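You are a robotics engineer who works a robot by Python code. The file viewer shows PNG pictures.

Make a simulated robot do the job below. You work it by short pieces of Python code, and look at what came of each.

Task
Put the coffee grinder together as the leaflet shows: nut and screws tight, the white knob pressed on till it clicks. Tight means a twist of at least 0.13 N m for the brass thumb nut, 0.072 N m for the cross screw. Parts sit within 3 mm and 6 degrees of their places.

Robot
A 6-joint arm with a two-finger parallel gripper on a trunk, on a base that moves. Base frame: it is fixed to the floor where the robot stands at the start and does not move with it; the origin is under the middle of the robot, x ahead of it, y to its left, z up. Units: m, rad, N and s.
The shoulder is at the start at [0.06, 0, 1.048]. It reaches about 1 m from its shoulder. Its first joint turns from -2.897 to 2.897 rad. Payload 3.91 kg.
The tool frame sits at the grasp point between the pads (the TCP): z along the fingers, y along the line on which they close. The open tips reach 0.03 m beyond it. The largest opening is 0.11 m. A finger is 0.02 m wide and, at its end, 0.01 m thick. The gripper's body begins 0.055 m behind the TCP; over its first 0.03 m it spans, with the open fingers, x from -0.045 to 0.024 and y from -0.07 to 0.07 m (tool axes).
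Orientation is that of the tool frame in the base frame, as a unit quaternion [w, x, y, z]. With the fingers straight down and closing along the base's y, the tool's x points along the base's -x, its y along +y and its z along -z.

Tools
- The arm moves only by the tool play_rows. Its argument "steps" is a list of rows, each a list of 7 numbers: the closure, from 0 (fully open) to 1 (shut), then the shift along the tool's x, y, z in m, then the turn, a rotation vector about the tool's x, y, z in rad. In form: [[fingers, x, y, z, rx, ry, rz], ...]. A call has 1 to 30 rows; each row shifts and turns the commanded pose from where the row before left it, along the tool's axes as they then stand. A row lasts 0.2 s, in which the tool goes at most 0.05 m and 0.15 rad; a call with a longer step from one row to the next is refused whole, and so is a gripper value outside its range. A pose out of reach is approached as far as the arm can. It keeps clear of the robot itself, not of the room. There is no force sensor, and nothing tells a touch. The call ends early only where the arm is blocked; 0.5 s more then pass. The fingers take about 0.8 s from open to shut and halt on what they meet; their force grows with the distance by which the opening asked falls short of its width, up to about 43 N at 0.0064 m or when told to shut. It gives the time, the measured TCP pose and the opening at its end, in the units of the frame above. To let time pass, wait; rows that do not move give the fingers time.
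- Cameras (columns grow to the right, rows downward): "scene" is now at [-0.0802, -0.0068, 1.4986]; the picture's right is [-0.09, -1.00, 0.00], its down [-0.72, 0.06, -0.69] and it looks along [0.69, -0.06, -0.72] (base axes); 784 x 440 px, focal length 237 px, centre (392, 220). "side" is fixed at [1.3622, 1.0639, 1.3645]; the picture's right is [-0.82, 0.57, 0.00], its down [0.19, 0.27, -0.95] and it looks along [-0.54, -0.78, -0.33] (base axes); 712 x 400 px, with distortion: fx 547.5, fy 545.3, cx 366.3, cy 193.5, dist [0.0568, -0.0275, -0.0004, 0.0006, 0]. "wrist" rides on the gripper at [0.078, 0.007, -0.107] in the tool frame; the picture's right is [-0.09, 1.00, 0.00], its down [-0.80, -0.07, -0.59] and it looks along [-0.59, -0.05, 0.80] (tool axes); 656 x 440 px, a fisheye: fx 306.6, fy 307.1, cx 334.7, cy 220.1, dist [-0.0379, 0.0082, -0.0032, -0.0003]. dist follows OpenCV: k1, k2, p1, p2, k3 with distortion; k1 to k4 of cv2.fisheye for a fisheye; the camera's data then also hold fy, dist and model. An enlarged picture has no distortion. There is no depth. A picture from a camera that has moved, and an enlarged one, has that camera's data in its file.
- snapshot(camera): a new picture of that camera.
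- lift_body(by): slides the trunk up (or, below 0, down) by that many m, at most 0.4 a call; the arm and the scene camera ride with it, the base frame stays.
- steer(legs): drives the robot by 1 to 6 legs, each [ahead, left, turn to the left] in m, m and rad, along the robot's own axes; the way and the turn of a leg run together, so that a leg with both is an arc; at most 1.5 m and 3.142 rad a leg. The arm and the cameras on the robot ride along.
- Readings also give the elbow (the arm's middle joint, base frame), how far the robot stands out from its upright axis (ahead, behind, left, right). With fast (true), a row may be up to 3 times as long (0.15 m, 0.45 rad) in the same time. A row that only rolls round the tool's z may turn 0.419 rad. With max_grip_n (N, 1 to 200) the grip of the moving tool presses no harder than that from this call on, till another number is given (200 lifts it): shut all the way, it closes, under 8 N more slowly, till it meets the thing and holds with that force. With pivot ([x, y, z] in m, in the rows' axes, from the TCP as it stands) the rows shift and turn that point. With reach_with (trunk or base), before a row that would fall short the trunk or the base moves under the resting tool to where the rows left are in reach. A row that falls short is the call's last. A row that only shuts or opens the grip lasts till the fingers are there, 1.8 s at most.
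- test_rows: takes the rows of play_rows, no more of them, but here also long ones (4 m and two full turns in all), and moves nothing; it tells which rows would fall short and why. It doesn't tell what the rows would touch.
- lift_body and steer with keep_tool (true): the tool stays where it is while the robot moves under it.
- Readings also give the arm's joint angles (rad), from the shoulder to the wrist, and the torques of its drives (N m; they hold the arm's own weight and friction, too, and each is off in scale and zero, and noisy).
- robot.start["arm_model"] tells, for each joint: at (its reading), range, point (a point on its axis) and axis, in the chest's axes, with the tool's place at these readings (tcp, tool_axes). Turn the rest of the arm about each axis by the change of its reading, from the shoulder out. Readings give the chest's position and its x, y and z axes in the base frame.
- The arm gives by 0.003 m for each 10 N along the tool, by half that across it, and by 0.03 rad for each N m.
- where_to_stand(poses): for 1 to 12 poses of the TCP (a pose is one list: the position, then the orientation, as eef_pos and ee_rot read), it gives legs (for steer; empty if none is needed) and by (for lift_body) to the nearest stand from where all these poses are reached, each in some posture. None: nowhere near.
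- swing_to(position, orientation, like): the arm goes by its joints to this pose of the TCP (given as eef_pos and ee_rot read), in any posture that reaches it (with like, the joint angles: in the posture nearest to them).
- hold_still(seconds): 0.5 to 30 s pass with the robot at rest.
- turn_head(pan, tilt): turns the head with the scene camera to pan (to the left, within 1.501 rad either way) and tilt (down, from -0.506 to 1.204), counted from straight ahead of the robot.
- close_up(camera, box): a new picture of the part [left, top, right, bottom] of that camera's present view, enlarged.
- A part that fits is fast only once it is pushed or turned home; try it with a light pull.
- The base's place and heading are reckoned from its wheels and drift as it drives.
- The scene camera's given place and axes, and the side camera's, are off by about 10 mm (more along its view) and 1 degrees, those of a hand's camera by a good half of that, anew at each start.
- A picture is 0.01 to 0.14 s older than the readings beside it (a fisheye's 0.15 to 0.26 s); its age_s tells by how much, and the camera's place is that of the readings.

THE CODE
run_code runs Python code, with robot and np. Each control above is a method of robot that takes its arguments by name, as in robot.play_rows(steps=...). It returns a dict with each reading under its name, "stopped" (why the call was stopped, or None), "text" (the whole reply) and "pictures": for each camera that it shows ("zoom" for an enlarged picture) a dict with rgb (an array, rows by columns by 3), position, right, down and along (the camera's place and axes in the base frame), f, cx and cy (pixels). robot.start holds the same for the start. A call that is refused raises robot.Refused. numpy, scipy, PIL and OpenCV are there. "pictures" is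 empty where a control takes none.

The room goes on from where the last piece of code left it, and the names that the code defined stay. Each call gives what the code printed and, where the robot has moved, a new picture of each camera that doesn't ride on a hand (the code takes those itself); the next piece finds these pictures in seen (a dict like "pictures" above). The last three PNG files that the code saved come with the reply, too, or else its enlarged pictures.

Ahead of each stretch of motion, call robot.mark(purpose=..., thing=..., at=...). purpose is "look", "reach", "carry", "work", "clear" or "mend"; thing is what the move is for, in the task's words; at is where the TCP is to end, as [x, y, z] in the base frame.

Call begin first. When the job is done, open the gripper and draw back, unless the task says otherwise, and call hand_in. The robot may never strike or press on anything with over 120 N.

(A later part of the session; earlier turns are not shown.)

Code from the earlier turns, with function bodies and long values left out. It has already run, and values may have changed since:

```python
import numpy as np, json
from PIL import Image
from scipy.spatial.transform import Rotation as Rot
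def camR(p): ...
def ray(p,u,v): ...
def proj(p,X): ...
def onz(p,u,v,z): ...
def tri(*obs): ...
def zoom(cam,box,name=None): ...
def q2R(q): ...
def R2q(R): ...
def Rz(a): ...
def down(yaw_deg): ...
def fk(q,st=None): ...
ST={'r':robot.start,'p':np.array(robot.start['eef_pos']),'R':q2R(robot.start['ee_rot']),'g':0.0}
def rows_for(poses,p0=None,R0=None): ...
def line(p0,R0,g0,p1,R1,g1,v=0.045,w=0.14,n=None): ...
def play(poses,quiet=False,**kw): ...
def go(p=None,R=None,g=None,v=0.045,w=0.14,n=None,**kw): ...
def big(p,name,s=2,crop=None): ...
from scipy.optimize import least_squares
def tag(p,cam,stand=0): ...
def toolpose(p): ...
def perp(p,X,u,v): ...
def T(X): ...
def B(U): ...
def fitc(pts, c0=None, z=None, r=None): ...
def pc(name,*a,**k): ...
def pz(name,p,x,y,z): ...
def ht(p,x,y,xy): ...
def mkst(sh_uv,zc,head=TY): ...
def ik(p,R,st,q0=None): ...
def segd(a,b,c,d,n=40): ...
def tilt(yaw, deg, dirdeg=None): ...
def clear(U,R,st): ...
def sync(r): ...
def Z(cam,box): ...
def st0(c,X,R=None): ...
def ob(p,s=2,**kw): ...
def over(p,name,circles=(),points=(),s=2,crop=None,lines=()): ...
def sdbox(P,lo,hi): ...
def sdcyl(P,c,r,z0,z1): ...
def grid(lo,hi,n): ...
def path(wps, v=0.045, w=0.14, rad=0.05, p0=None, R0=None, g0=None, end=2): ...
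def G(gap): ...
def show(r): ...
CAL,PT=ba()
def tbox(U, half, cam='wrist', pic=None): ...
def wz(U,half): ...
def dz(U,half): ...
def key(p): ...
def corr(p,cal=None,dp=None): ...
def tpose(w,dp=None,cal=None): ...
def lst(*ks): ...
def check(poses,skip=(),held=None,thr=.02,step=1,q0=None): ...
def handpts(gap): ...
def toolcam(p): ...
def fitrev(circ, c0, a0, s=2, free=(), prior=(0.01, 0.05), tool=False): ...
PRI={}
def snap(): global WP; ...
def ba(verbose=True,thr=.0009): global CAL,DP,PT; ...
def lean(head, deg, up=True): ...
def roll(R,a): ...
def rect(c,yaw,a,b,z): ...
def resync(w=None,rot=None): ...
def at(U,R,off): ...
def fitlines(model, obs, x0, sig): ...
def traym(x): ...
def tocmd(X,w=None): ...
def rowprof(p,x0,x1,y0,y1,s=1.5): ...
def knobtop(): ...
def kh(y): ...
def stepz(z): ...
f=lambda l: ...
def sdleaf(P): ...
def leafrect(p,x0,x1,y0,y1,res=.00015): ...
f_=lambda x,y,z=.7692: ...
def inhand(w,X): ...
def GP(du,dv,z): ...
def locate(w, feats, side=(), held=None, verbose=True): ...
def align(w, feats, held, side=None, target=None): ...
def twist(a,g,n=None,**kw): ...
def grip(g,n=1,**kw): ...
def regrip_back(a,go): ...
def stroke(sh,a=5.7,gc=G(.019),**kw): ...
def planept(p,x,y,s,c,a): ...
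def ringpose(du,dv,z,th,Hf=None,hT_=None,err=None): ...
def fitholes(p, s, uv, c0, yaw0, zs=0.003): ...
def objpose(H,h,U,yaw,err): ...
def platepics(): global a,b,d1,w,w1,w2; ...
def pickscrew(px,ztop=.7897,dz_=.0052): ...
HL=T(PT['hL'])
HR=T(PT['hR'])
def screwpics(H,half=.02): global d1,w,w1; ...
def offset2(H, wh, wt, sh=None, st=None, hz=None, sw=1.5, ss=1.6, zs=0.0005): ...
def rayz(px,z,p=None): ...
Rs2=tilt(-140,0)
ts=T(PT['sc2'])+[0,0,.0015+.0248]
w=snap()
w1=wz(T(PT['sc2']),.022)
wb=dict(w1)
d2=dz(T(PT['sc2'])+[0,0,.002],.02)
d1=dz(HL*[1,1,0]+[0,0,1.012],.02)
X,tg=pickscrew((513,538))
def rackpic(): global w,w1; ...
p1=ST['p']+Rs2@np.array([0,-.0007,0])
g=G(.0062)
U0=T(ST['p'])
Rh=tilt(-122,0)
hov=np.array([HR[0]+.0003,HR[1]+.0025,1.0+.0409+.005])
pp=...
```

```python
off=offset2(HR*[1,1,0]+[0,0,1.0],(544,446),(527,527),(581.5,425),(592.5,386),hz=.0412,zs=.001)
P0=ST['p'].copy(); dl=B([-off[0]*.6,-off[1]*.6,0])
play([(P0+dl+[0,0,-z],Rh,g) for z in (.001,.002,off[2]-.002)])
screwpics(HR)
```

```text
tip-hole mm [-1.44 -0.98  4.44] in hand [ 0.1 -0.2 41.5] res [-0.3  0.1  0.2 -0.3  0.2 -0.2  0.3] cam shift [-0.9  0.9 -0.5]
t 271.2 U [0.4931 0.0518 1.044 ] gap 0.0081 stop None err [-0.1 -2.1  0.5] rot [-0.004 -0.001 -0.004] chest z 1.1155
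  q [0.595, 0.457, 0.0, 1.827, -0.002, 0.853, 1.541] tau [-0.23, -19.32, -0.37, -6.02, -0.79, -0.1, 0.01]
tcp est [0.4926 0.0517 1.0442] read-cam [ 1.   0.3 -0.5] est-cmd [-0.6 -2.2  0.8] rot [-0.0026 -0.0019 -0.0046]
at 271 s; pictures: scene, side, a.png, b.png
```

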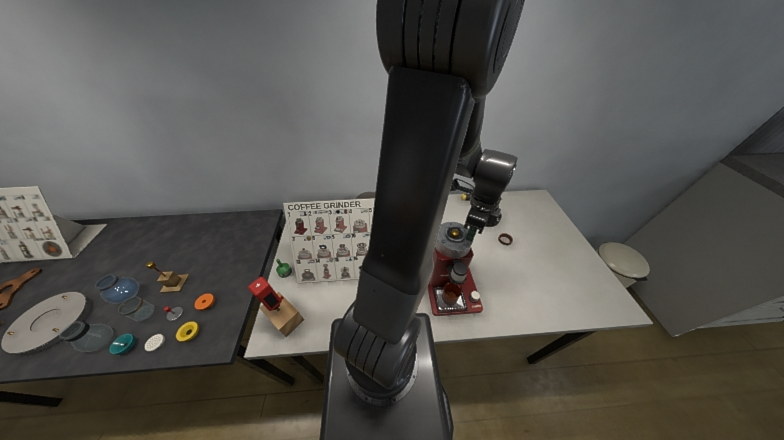

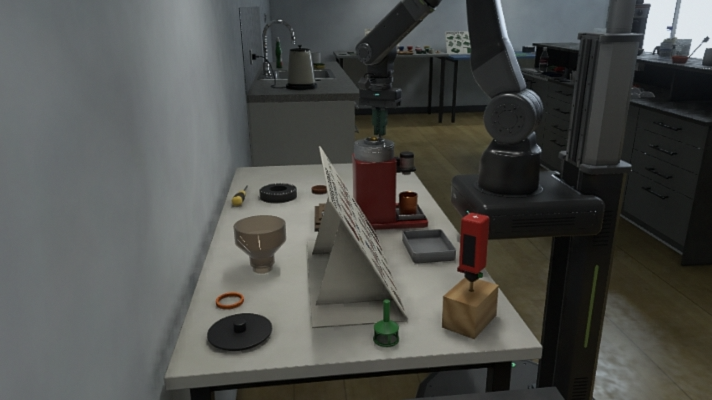

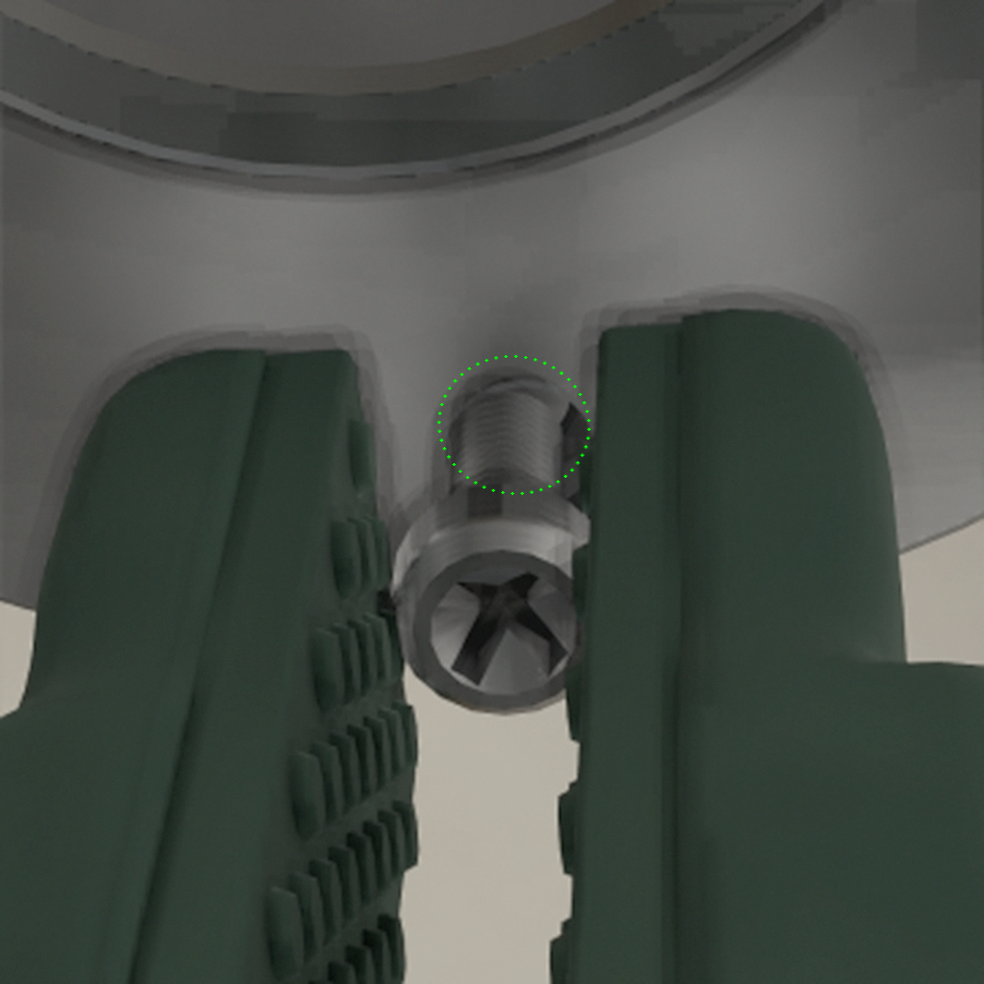

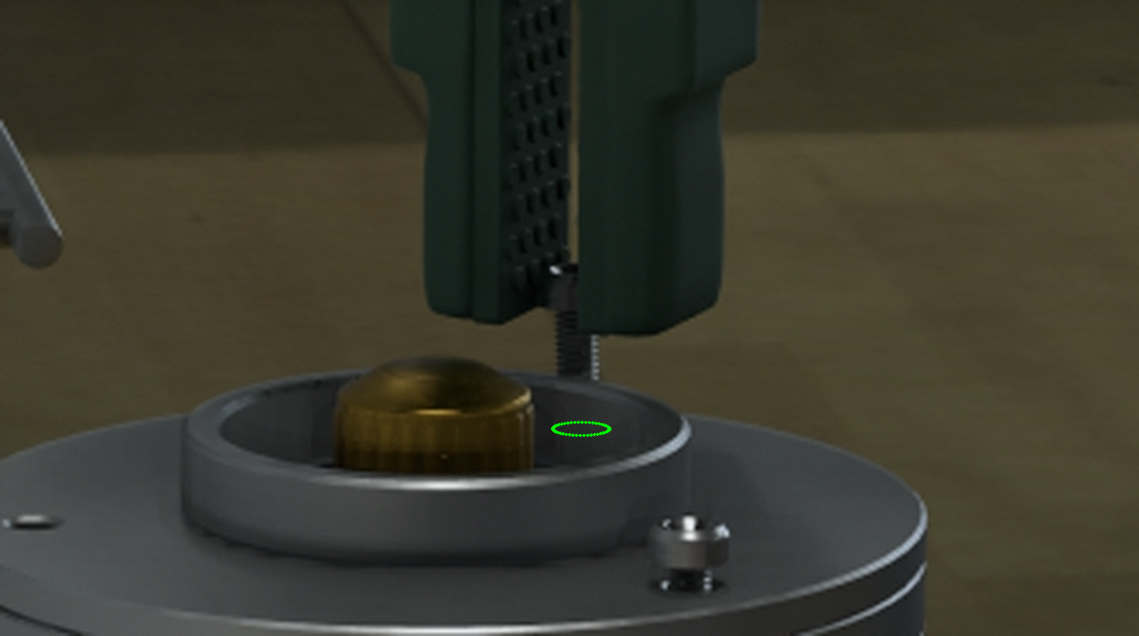

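```python
off=offset2(HR*[1,1,0]+[0,0,1.0],(513,434),(511,437),(581.5,425),(579.5,414),hz=.0415,zs=.001)
P0=ST['p'].copy(); dl=B([-off[0]*.5,-off[1]*.5,0])
play([(P0+dl+[0,0,-z],Rh,g) for z in (.0015,.003,.0045,.006,.0075)])
screwpics(HR)
```

```text
tip-hole mm [0.32 0.47 1.48] in hand [-0.3 -0.1 42. ] res [ 0.1  0.  -0.1  0.  -0.1 -0.1  0.5] cam shift [-0.1 -0.1 -0.7]
t 272.5 U [0.4928 0.051  1.0396] gap 0.0087 stop None err [-0.2 -2.6  3.6] rot [-0.007 -0.001 -0.004] chest z 1.1156
  q [0.595, 0.466, 0.0, 1.833, -0.005, 0.836, 1.543] tau [-0.8, -15.31, -0.29, -3.96, -0.03, 0.01, 0.01]
tcp est [0.4917 0.0509 1.0397] read-cam [ 2.2  0.3 -0.2] est-cmd [-1.3 -2.8  3.8] rot [-0.0059 -0.0029 -0.0055]
at 273 s; pictures: scene, side, a.png, b.png
```

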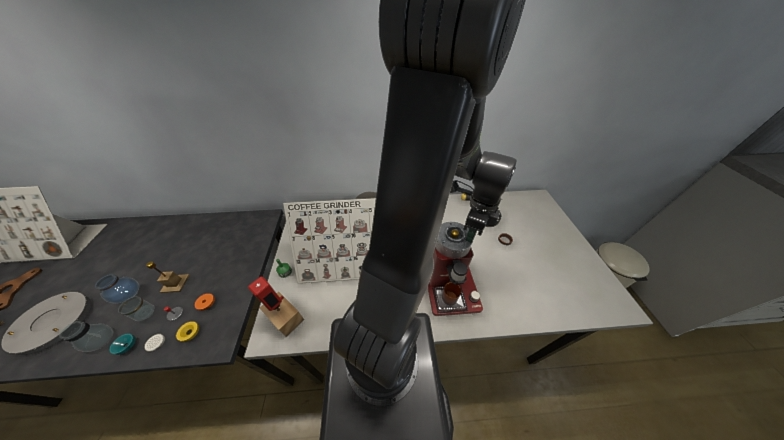

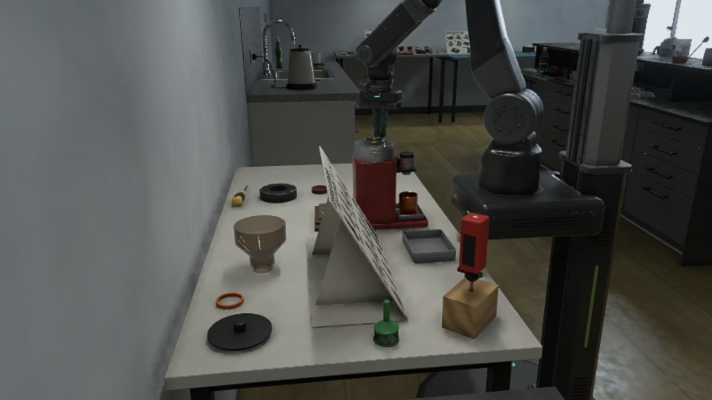

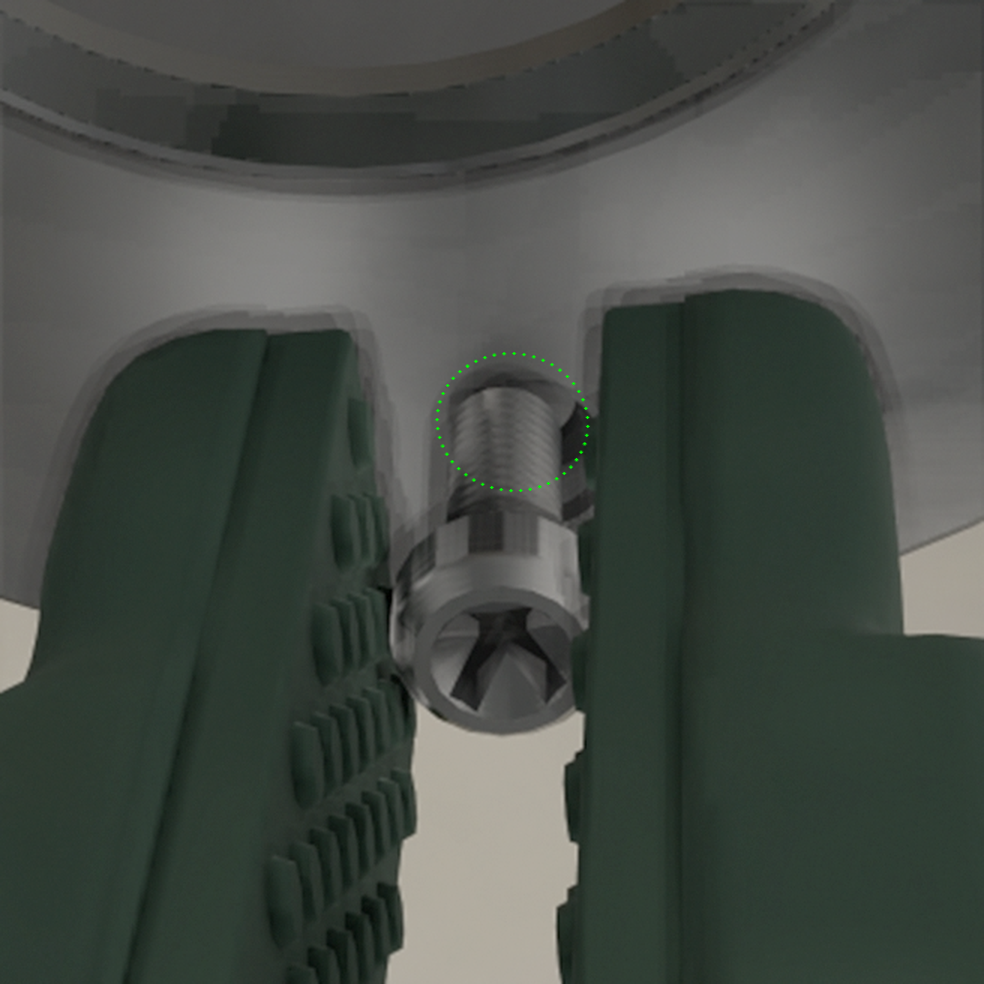

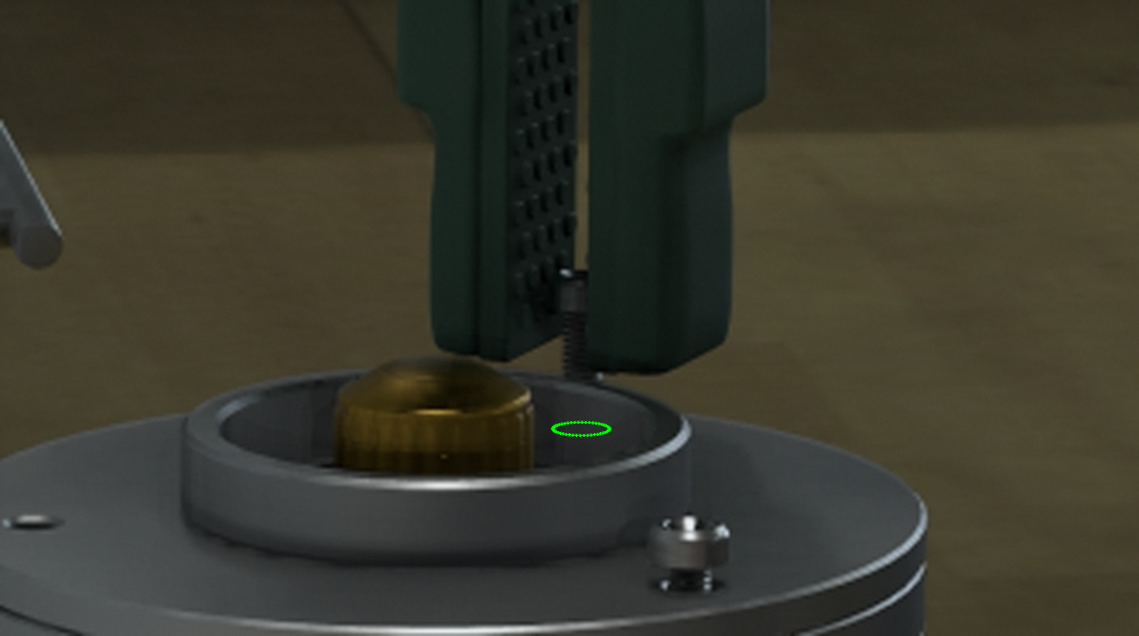

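```python
robot.mark(purpose='mend',thing='cross screw',at=(ST['p']+[0,0,.005]).tolist())
P0=ST['p'].copy(); dl=Rh@np.array([-.0004,.0003,0])
play([(P0+[0,0,.003],Rh,g),(P0+dl+[0,0,.0058],Rh,g)])
screwpics(HR,.014)
d3=dz(HR*[1,1,0]+[0,0,1.014],.01); Image.fromarray((255*(d3['rgb'][60:340,200:520]/255)**.6).astype(np.uint8)).resize((1280,1120),Image.LANCZOS).save('b.png')
```

```text
t 273.2 U [0.4917 0.0513 1.0425] gap 0.0082 stop None err [-1.4 -1.8  0.7] rot [-0.004 -0.001 -0.004] chest z 1.1154
  q [0.595, 0.461, 0.0, 1.829, -0.002, 0.848, 1.541] tau [-0.43, -19.96, -0.29, -6.57, -0.88, -0.03, 0.06]
tcp est [0.4918 0.0513 1.042 ] read-cam [-0.2  0.   1. ] est-cmd [-1.3 -1.8  0.2] rot [-0.0016 -0.002  -0.0062]
at 273 s; pictures: scene, side, a.png, b.png
```

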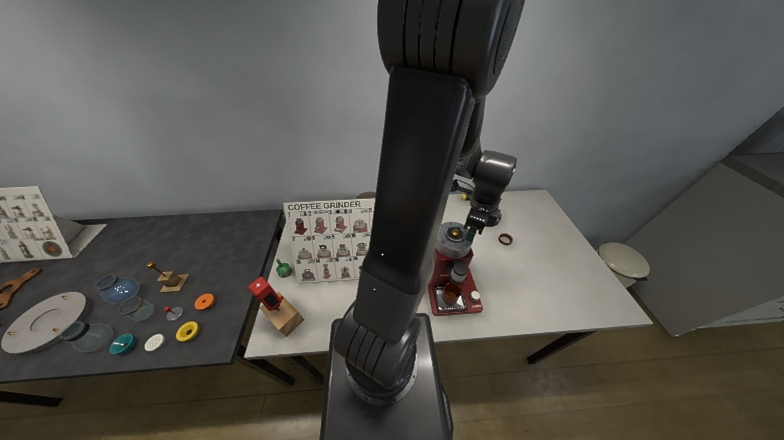

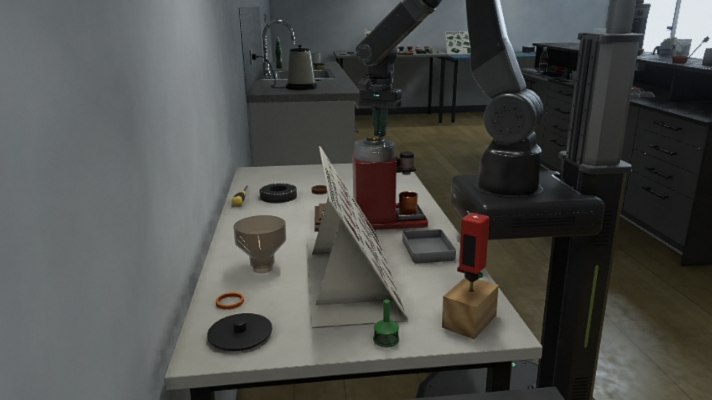

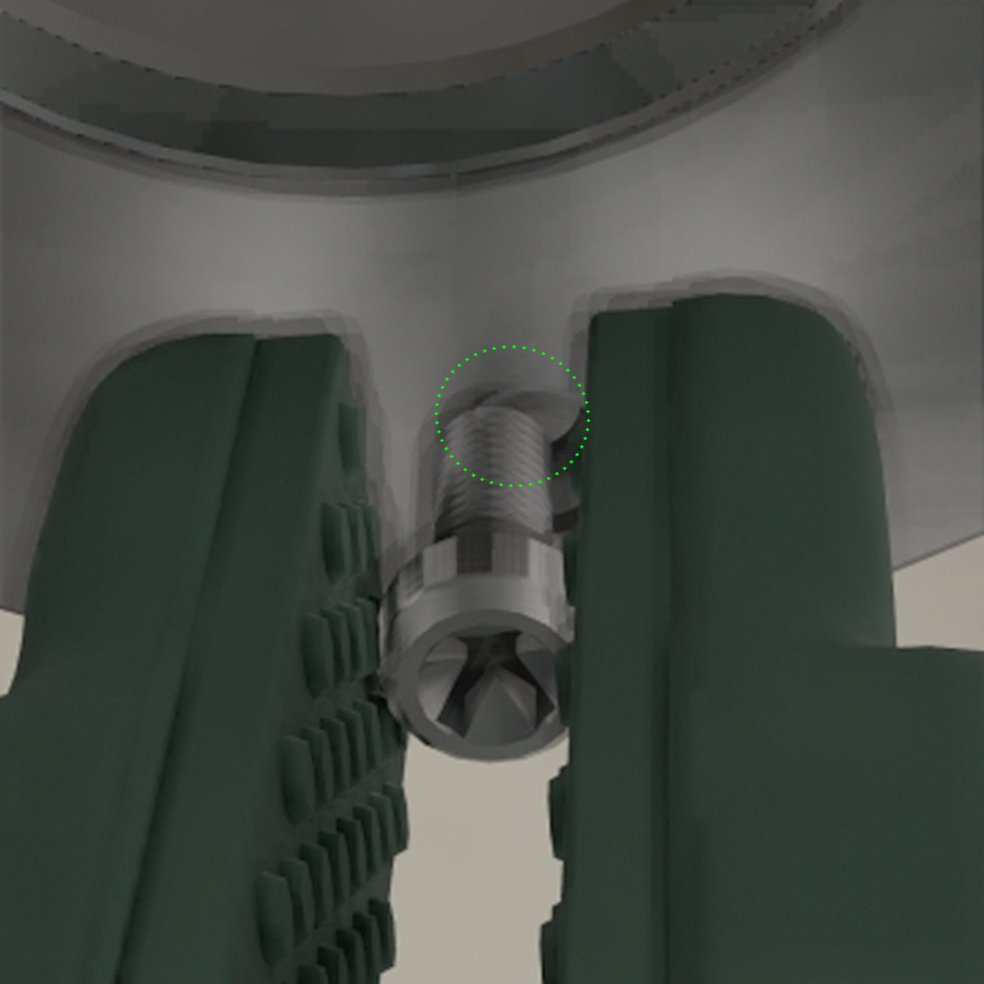

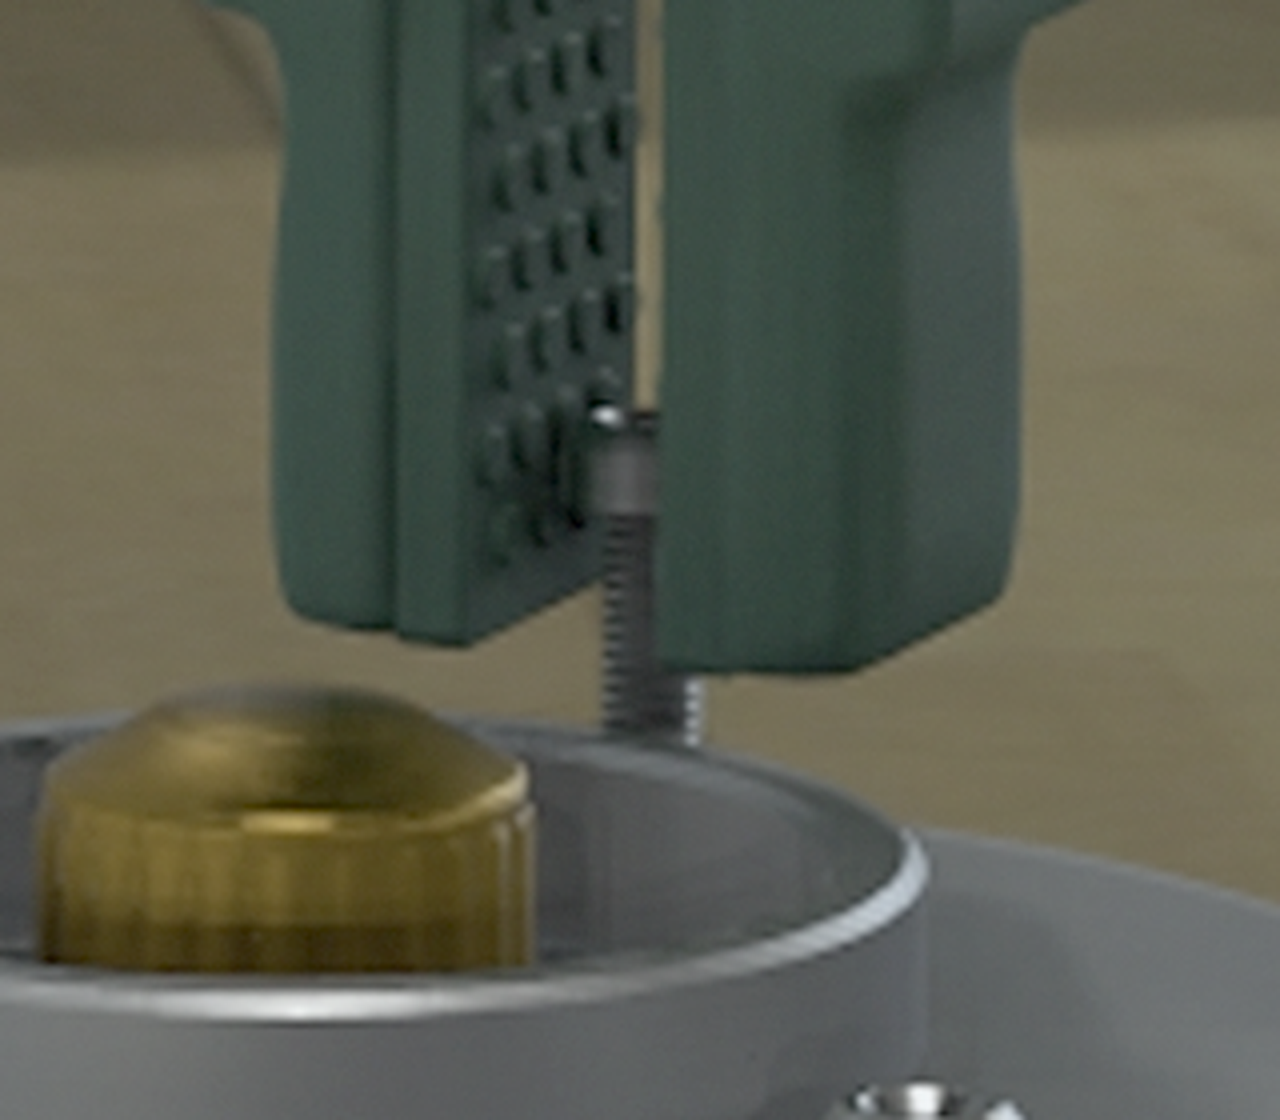

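```python
def enh(p,name,crop,s=6,gam=.8,lo=2,hi=99.5):
    im=p['rgb'][crop[1]:crop[3],crop[0]:crop[2]].astype(float); a,b=np.percentile(im,[lo,hi]); im=np.clip((im-a)/(b-a),0,1)**gam*255
    Image.fromarray(im.astype(np.uint8)).resize(((crop[2]-crop[0])*s,(crop[3]-crop[1])*s),Image.BICUBIC).save(name)
enh(w1,'a.png',(240,230,420,520),s=4)
```

```text
at 273 s; pictures: a.png
```

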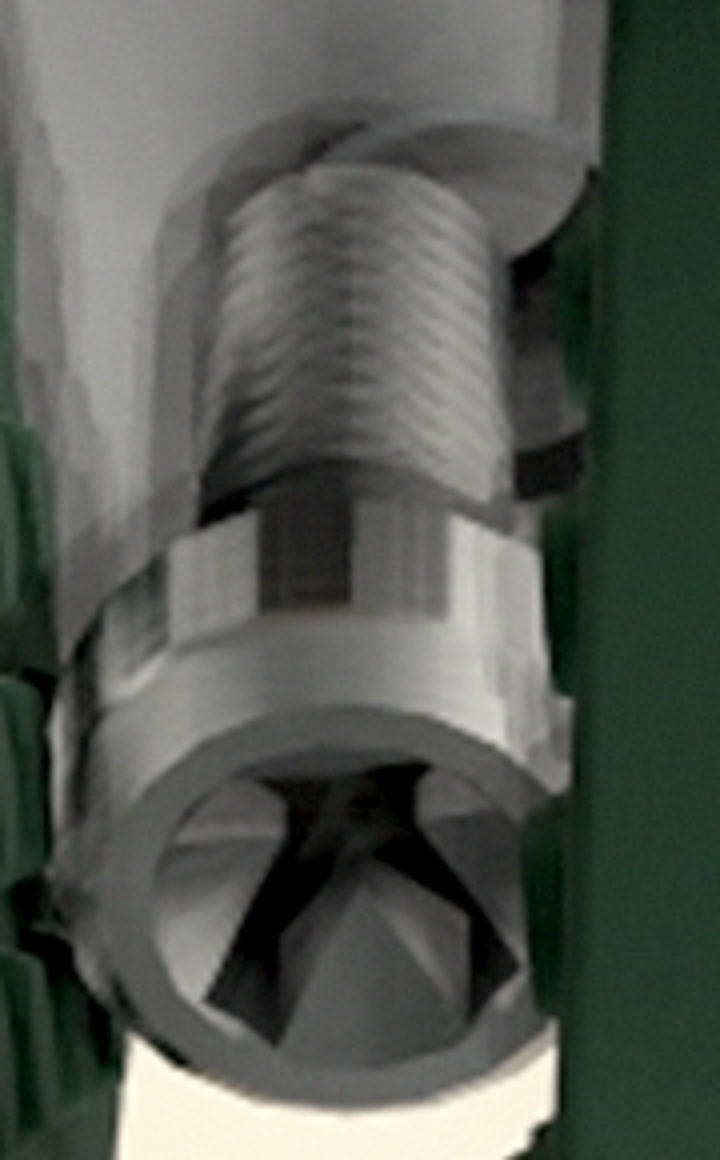

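```python
def fitscrew(H,wh,wtop,wtip,sides,L=.0163):
    Hb=B(H); k=key(w); d0=PRI[k]
    def f(x):
        dp={k:x[:6]}; P=Hb+x[6:9]; a=np.array([x[9],x[10],1]); a/=np.linalg.norm(a); q=corr(w1,dp=dp); sc=np.linalg.norm(Hb-q['position'])/q['f']
        r=list((x[:6]-d0)/np.array([.0012]*3+[.002]*3))+list((proj(q,Hb)[0]-np.array(wh)/1.5)*sc/.00015)+list((proj(q,P)[0]-np.array(wtip)/1.5)*sc/np.array([.00015,.0003]))+list((proj(q,P+a*L)[0]-np.array(wtop)/1.5)*sc/.00015)
        for p,h,uv in sides:
            qs=corr(p); sc2=np.linalg.norm(Hb-qs['position'])/qs['f']; e=proj(qs,P+a*h)[0]
            r+=[(e[i]-uv[i])*sc2/(.00015,.0003)[i] for i in (0,1) if uv[i] is not None]
        t,R=tpose(w,dp); h=R.T@(P+a*(L-.002)-t); r.append(h[1]/.0003); f.h=(R.T@(P-t),R.T@a,h); return r
    so=least_squares(f,np.r_[d0,0,0,.003,0,0],x_scale=[.001]*9+[.1,.1]); f(so.x); a=np.array([so.x[9],so.x[10],1]); a/=np.linalg.norm(a)
    print('tip-hole mm',(T(so.x[6:9])*1000).round(2),'axis',T(a).round(3),'in hand',[(v*s_).round(3) for v,s_ in zip(f.h,(1000,1,1000))],'res',np.round(so.fun[6:],1),'cam shift',(T(so.x[:3]-d0[:3])*1000).round(1)); return T(so.x[6:9]),a,f.h[0]
off,a,htip=fitscrew(HR*[1,1,0]+[0,0,1.0],(531,452),(490,685),(495,454),[(d3,.0123,(363.5,186.3)),(d3,.0025,(363.6,None))])
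```

```text
tip-hole mm [0.48 2.6  4.86] axis [-0.038 -0.098  0.994] in hand [array([ 0.887, -0.011, 36.548]), array([-0.103,  0.023, -0.994]), array([-0.59 ,  0.311, 22.328])] res [-0.8  0.4 -0.1  0.1  0.4 -0.5  1.5 -0.6 -0.5  1. ] cam shift [ 0.2  1.4 -0.6]
at 273 s; pictures: none, as the robot has not moved
```

```python
a=B([-.025,-.098,.994]); a/=np.linalg.norm(a)
rv=np.cross(a,[0,0,1]); Q=Rot.from_rotvec(rv/np.linalg.norm(rv)*np.arcsin(np.linalg.norm(rv))).as_matrix()
tipc=ST['p']+Rh@htip; Rh2=Q@Rh; new=tipc+B([0,-.0021,-.0012])
ps=[]
for f_ in (.4,.8,1):
    Rr=Rot.from_rotvec(Rot.from_matrix(Q).as_rotvec()*f_).as_matrix()@Rh; ps.append((tipc+(new-tipc)*f_-Rr@htip,Rr,g))
check(ps,held=.009,thr=.02)
play(ps); Rh=Rh2
screwpics(HR,.014); enh(w1,'a.png',(240,230,420,520),s=4)
d3=dz(HR*[1,1,0]+[0,0,1.014],.01); over(d3,'b.png',circles=[(B(HR*[1,1,0]+[0,0,1.0]),.0033)],s=4,crop=(800,240,2080,1360))
```

```text
n 3 close: {('finger', 'head'): (0.013, 2), ('finger', 'collar'): (0.005, 0), ('finger', 'plate'): (0.01, 2)} 
 qmin [ 0.54  0.45  0.    1.85 -0.14  0.78  1.6 ] qmax [ 0.57  0.46  0.    1.88 -0.05  0.82  1.69] maxstep 0.06
t 274.1 U [0.4928 0.052  1.0409] gap 0.0082 stop None err [-1.2 -2.6  0.4] rot [-0.001 -0.    -0.003] chest z 1.1155
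  q [0.543, 0.454, 0.0, 1.88, -0.138, 0.784, 1.686] tau [-0.32, -19.16, -0.31, -6.3, -0.96, -0.03, 0.06]
tcp est [0.4937 0.052  1.0405] read-cam [-2.  -0.   0.8] est-cmd [-0.3 -2.6  0.1] rot [-0.0009 -0.0013 -0.0041]
at 274 s; pictures: scene, side, a.png, b.png
```

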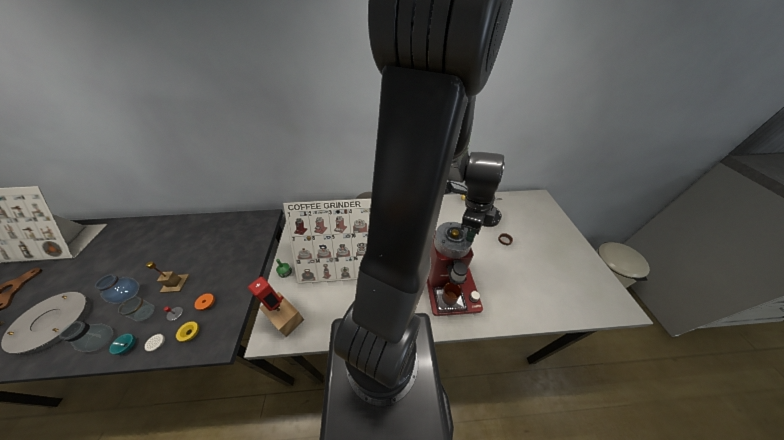

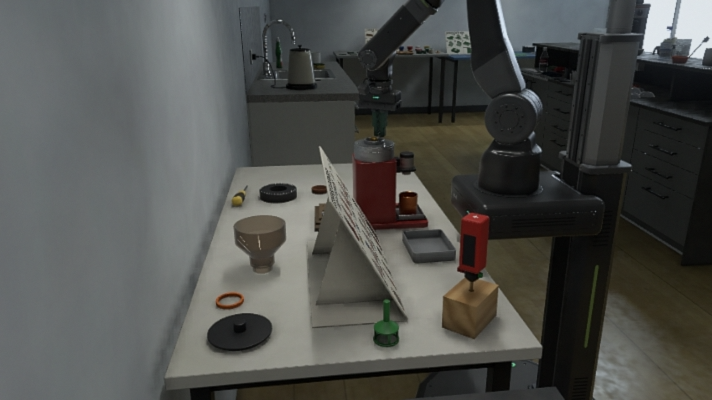

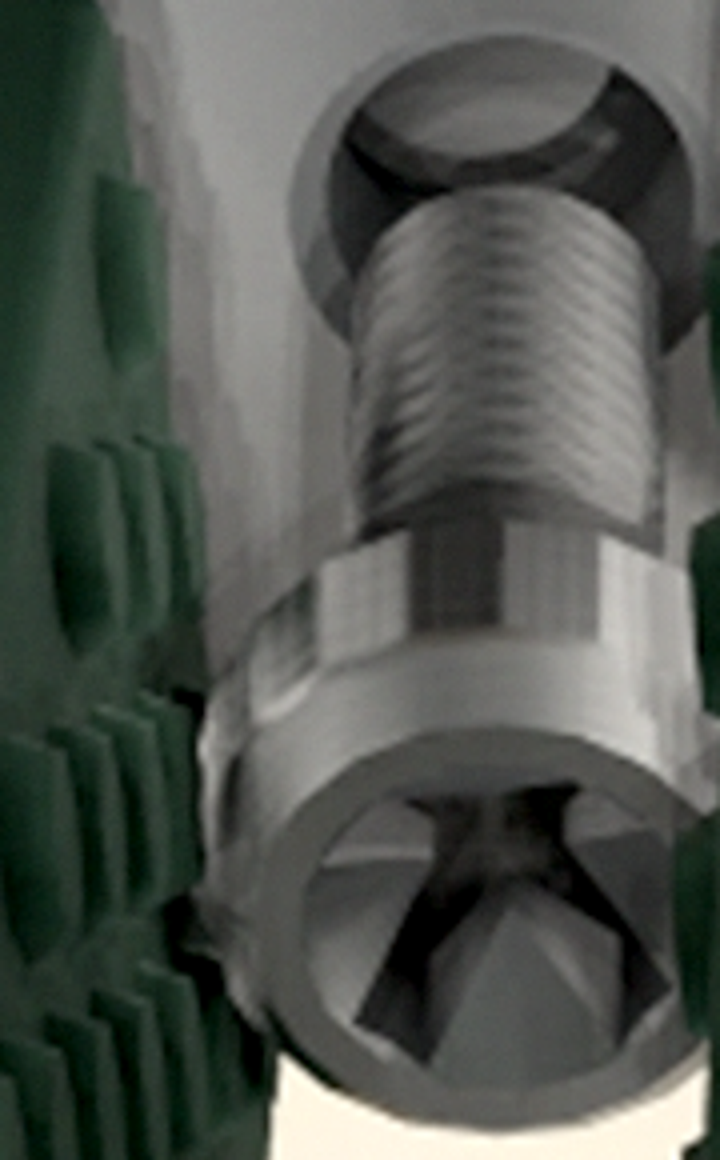

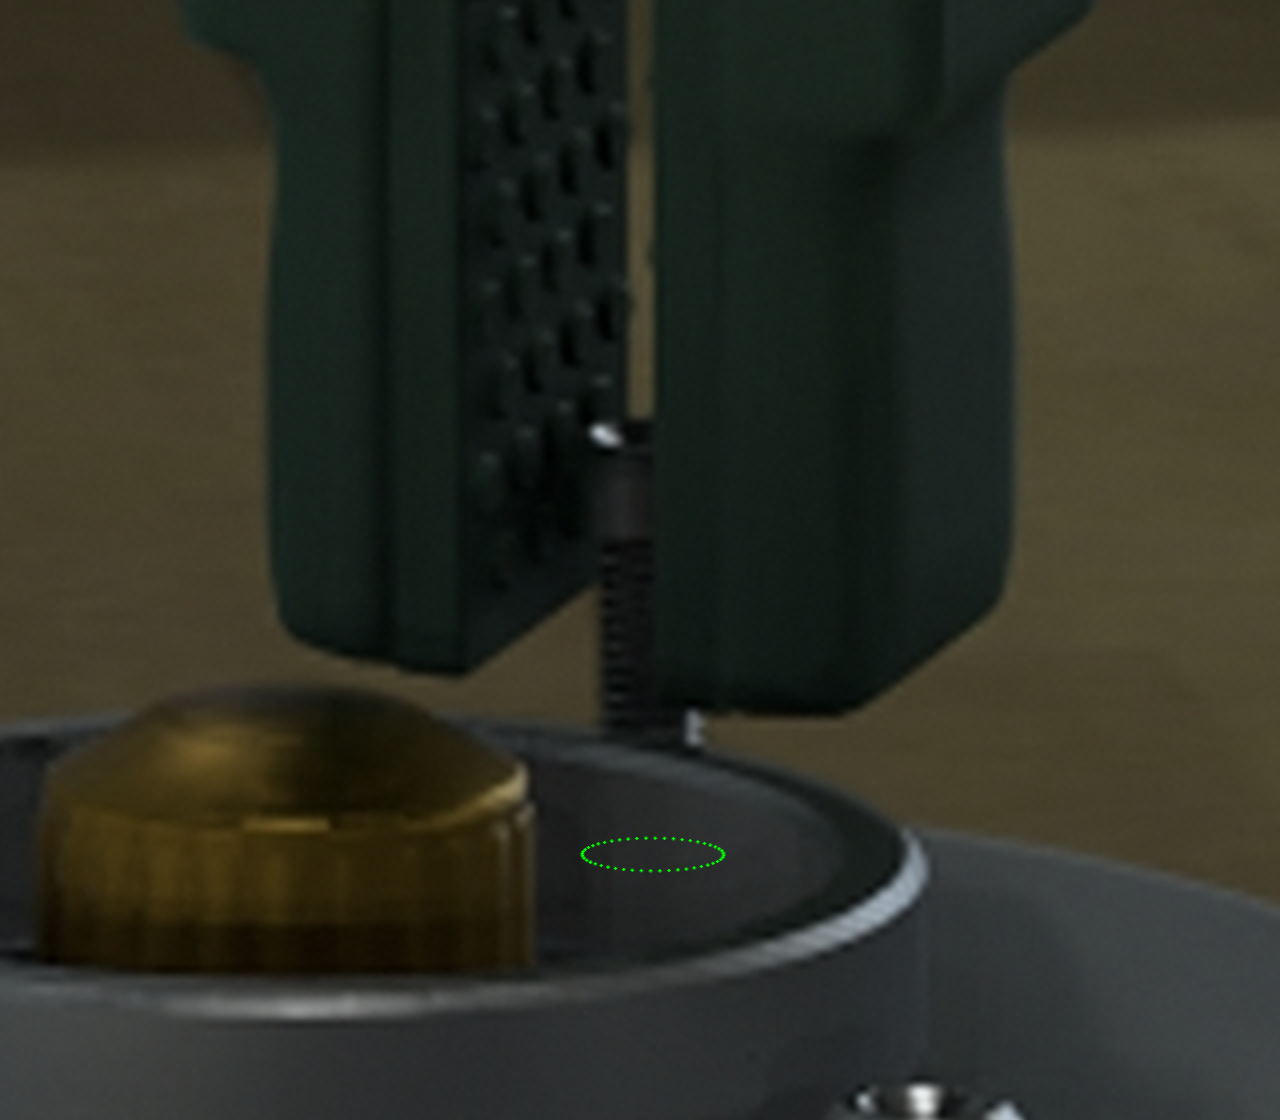

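```python
robot.mark(purpose='carry',thing='cross screw',at=(ST['p']-[0,0,.008]).tolist())
P0=ST['p'].copy()
play([(P0+[0,0,-z],Rh,g) for z in (.0014,.0028,.004)])
def hrpics():
    global d3
    screwpics(HR,.014); enh(w1,'a.png',(240,200,440,490),s=4)
    d3=dz(HR*[1,1,0]+[0,0,1.014],.01); over(d3,'b.png',circles=[(B(HR*[1,1,0]+[0,0,1.0]),.0033)],s=4,crop=(1000,480,1900,1200))
hrpics()
```

```text
t 275.2 U [0.4924 0.0529 1.0367] gap 0.0082 stop None err [-1.6 -1.8  0.2] rot [ 0.002 -0.    -0.002] chest z 1.1155
  q [0.543, 0.461, 0.0, 1.885, -0.14, 0.771, 1.689] tau [0.26, -20.25, -0.26, -6.36, -0.8, 0.01, 0.0]
tcp est [0.4929 0.053  1.0364] read-cam [-1.  -0.3  0.7] est-cmd [-1.1 -1.6 -0.1] rot [-0.0002  0.0003 -0.0044]
at 275 s; pictures: scene, side, a.png, b.png
```

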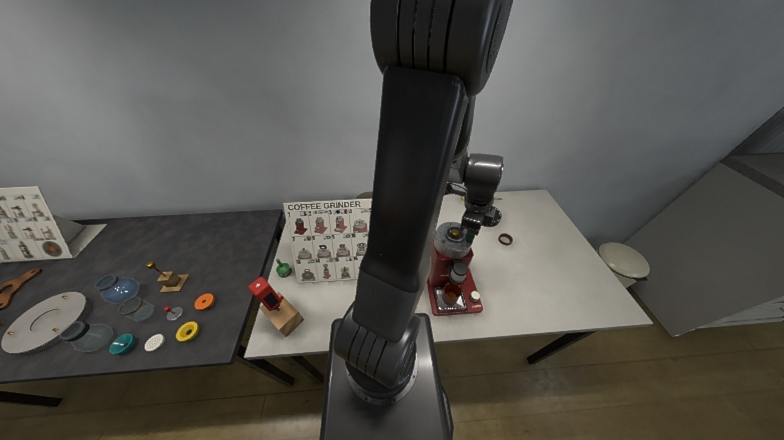

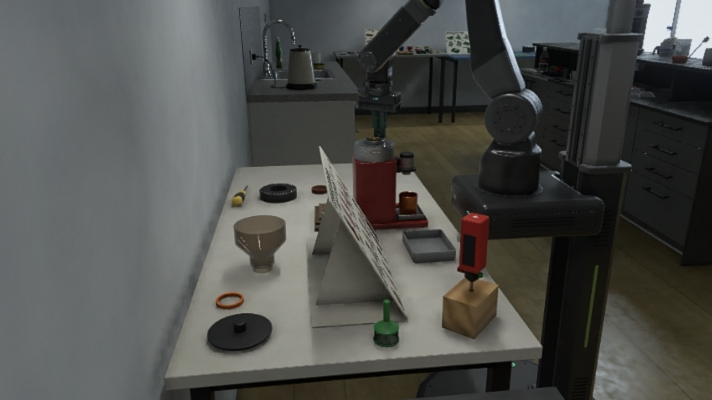

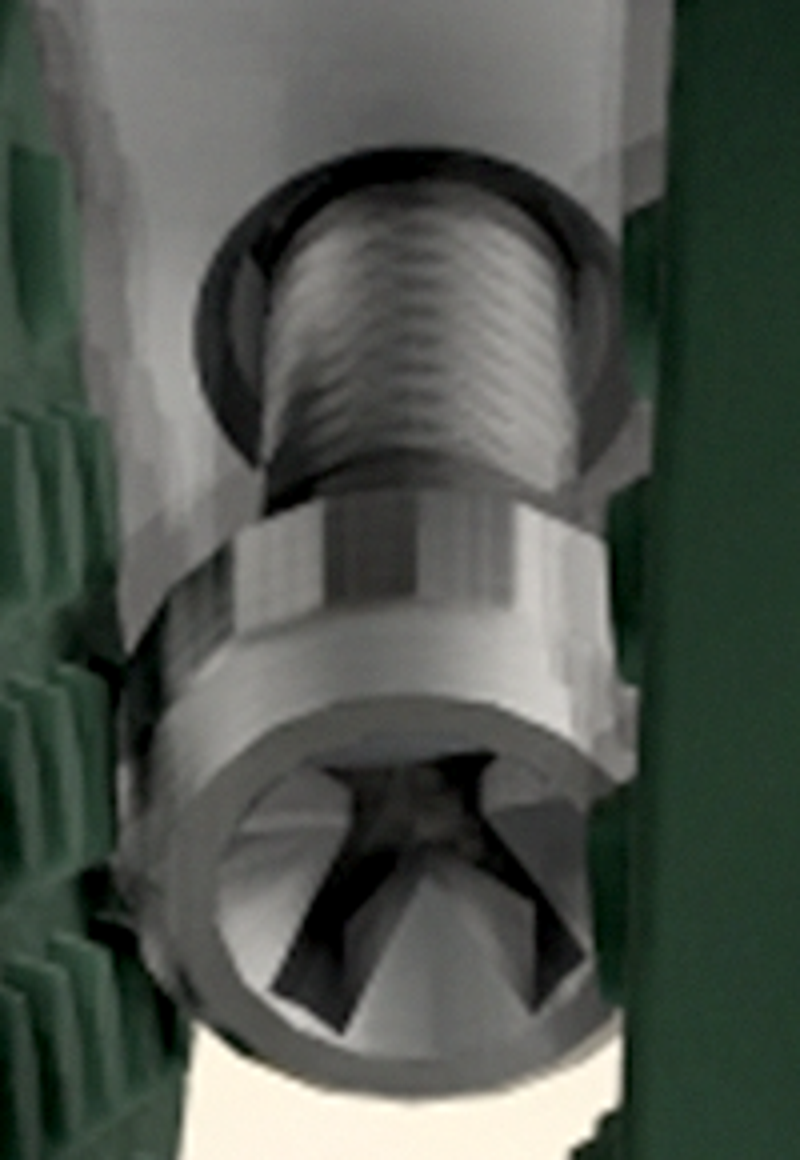

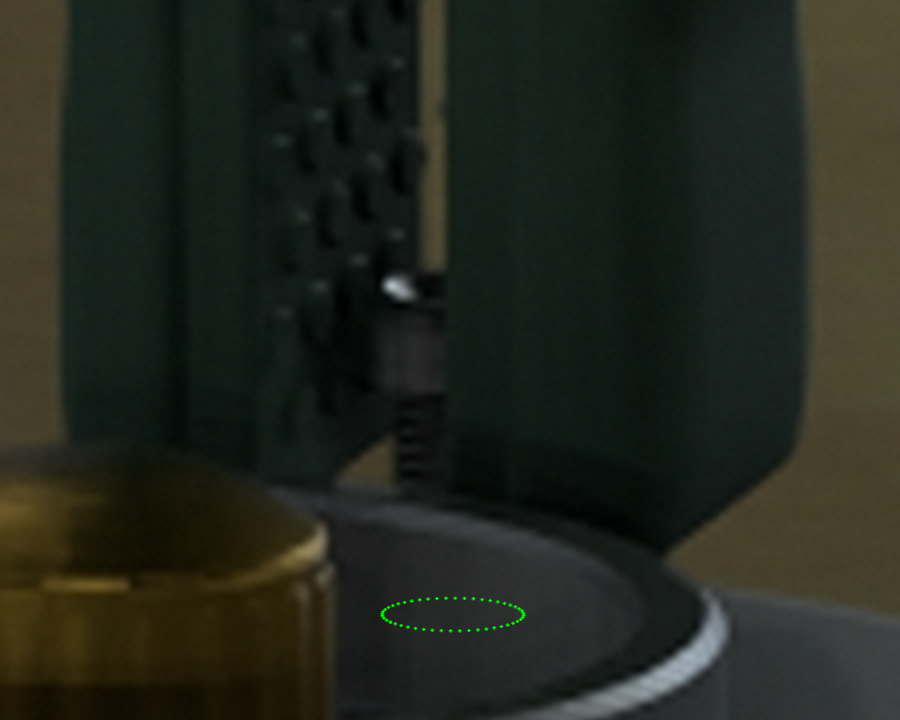

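```python
P0=ST['p'].copy()
play([(P0+[0,0,-z],Rh,g) for z in (.0014,.0028,.004)])
hrpics()
```

```text
t 276.0 U [0.4935 0.0508 1.034 ] gap 0.0082 stop None err [-0.5 -3.8  1.5] rot [-0.001  0.    -0.002] chest z 1.1156
  q [0.545, 0.468, 0.0, 1.885, -0.143, 0.764, 1.689] tau [-0.73, -18.31, -0.32, -4.96, -0.45, -0.12, 0.01]
tcp est [0.4929 0.051  1.0346] read-cam [ 1.1 -0.4 -1.2] est-cmd [-1.1 -3.6  2.1] rot [-0.0009  0.0013 -0.0037]
at 276 s; pictures: scene, side, a.png, b.png
```

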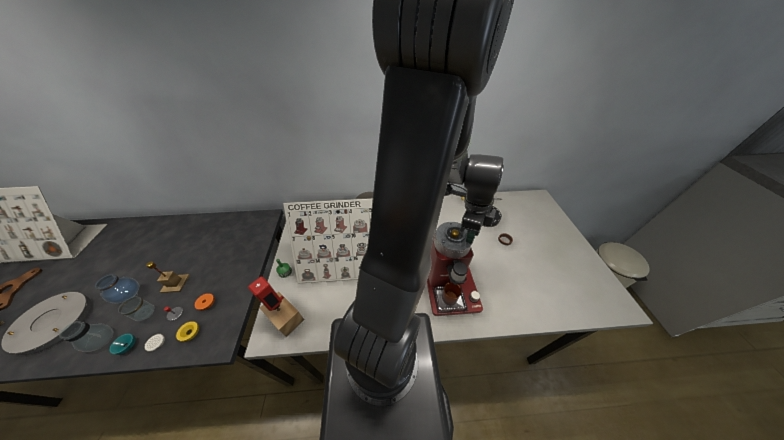

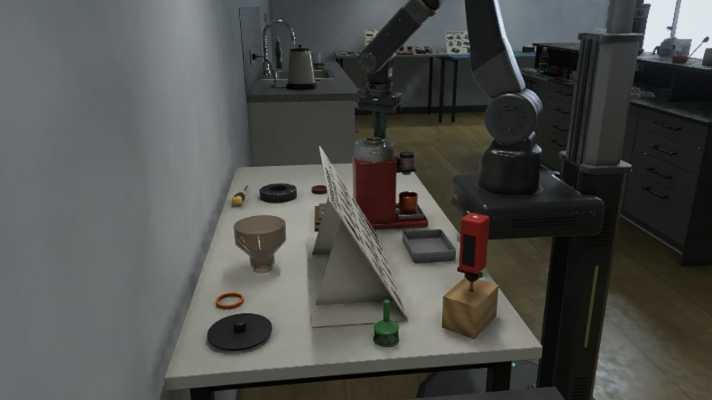

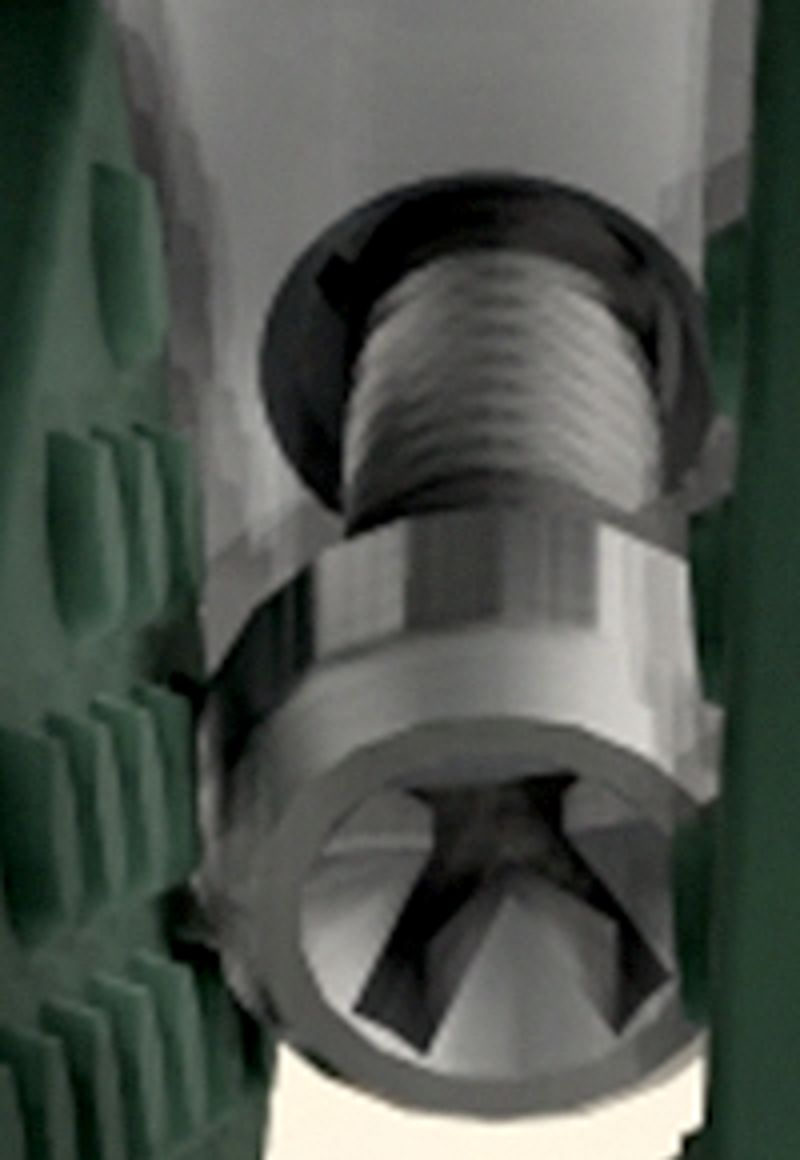

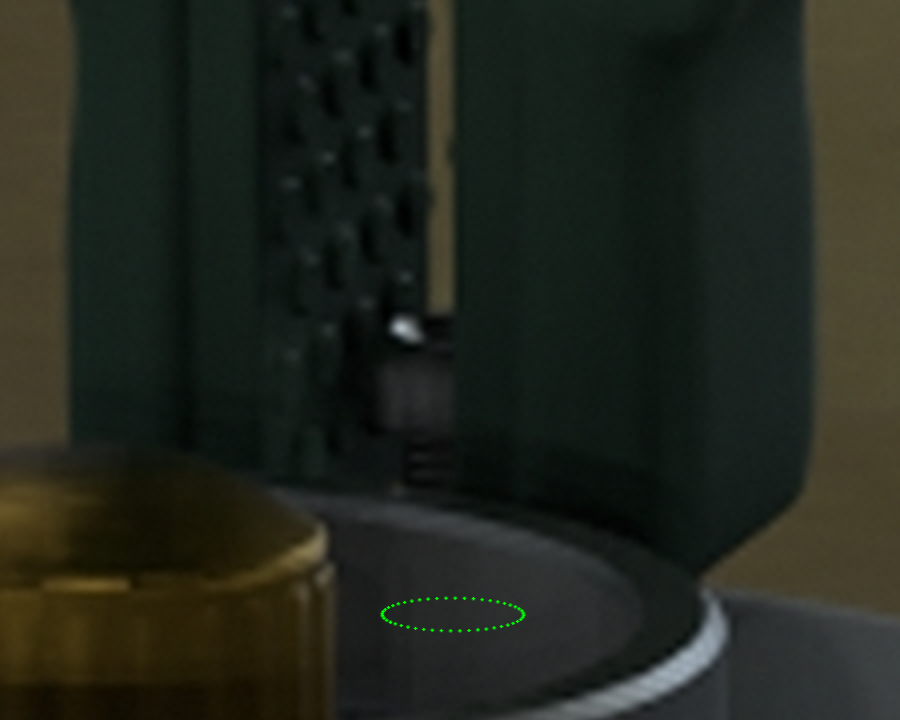

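```python
P0=ST['p'].copy(); dl=B([.0002,.0008,0])
play([(P0+dl*.6+[0,0,.0008],Rh,g),(P0+dl+[0,0,.0006],Rh,g),(P0+dl+[0,0,-.0003],Rh,g)])
hrpics()
```

```text
t 276.9 U [0.4939 0.0527 1.0336] gap 0.0082 stop None err [-0.3 -2.7  1.4] rot [ 0.     0.001 -0.002] chest z 1.1156
  q [0.539, 0.468, 0.0, 1.887, -0.143, 0.763, 1.695] tau [-0.21, -17.11, -0.31, -5.59, -0.48, -0.19, 0.0]
tcp est [0.4942 0.0531 1.0332] read-cam [-0.8 -0.8  0.7] est-cmd [ 0.  -2.4  1.1] rot [-0.0008  0.0016 -0.0029]
at 277 s; pictures: scene, side, a.png, b.png
```

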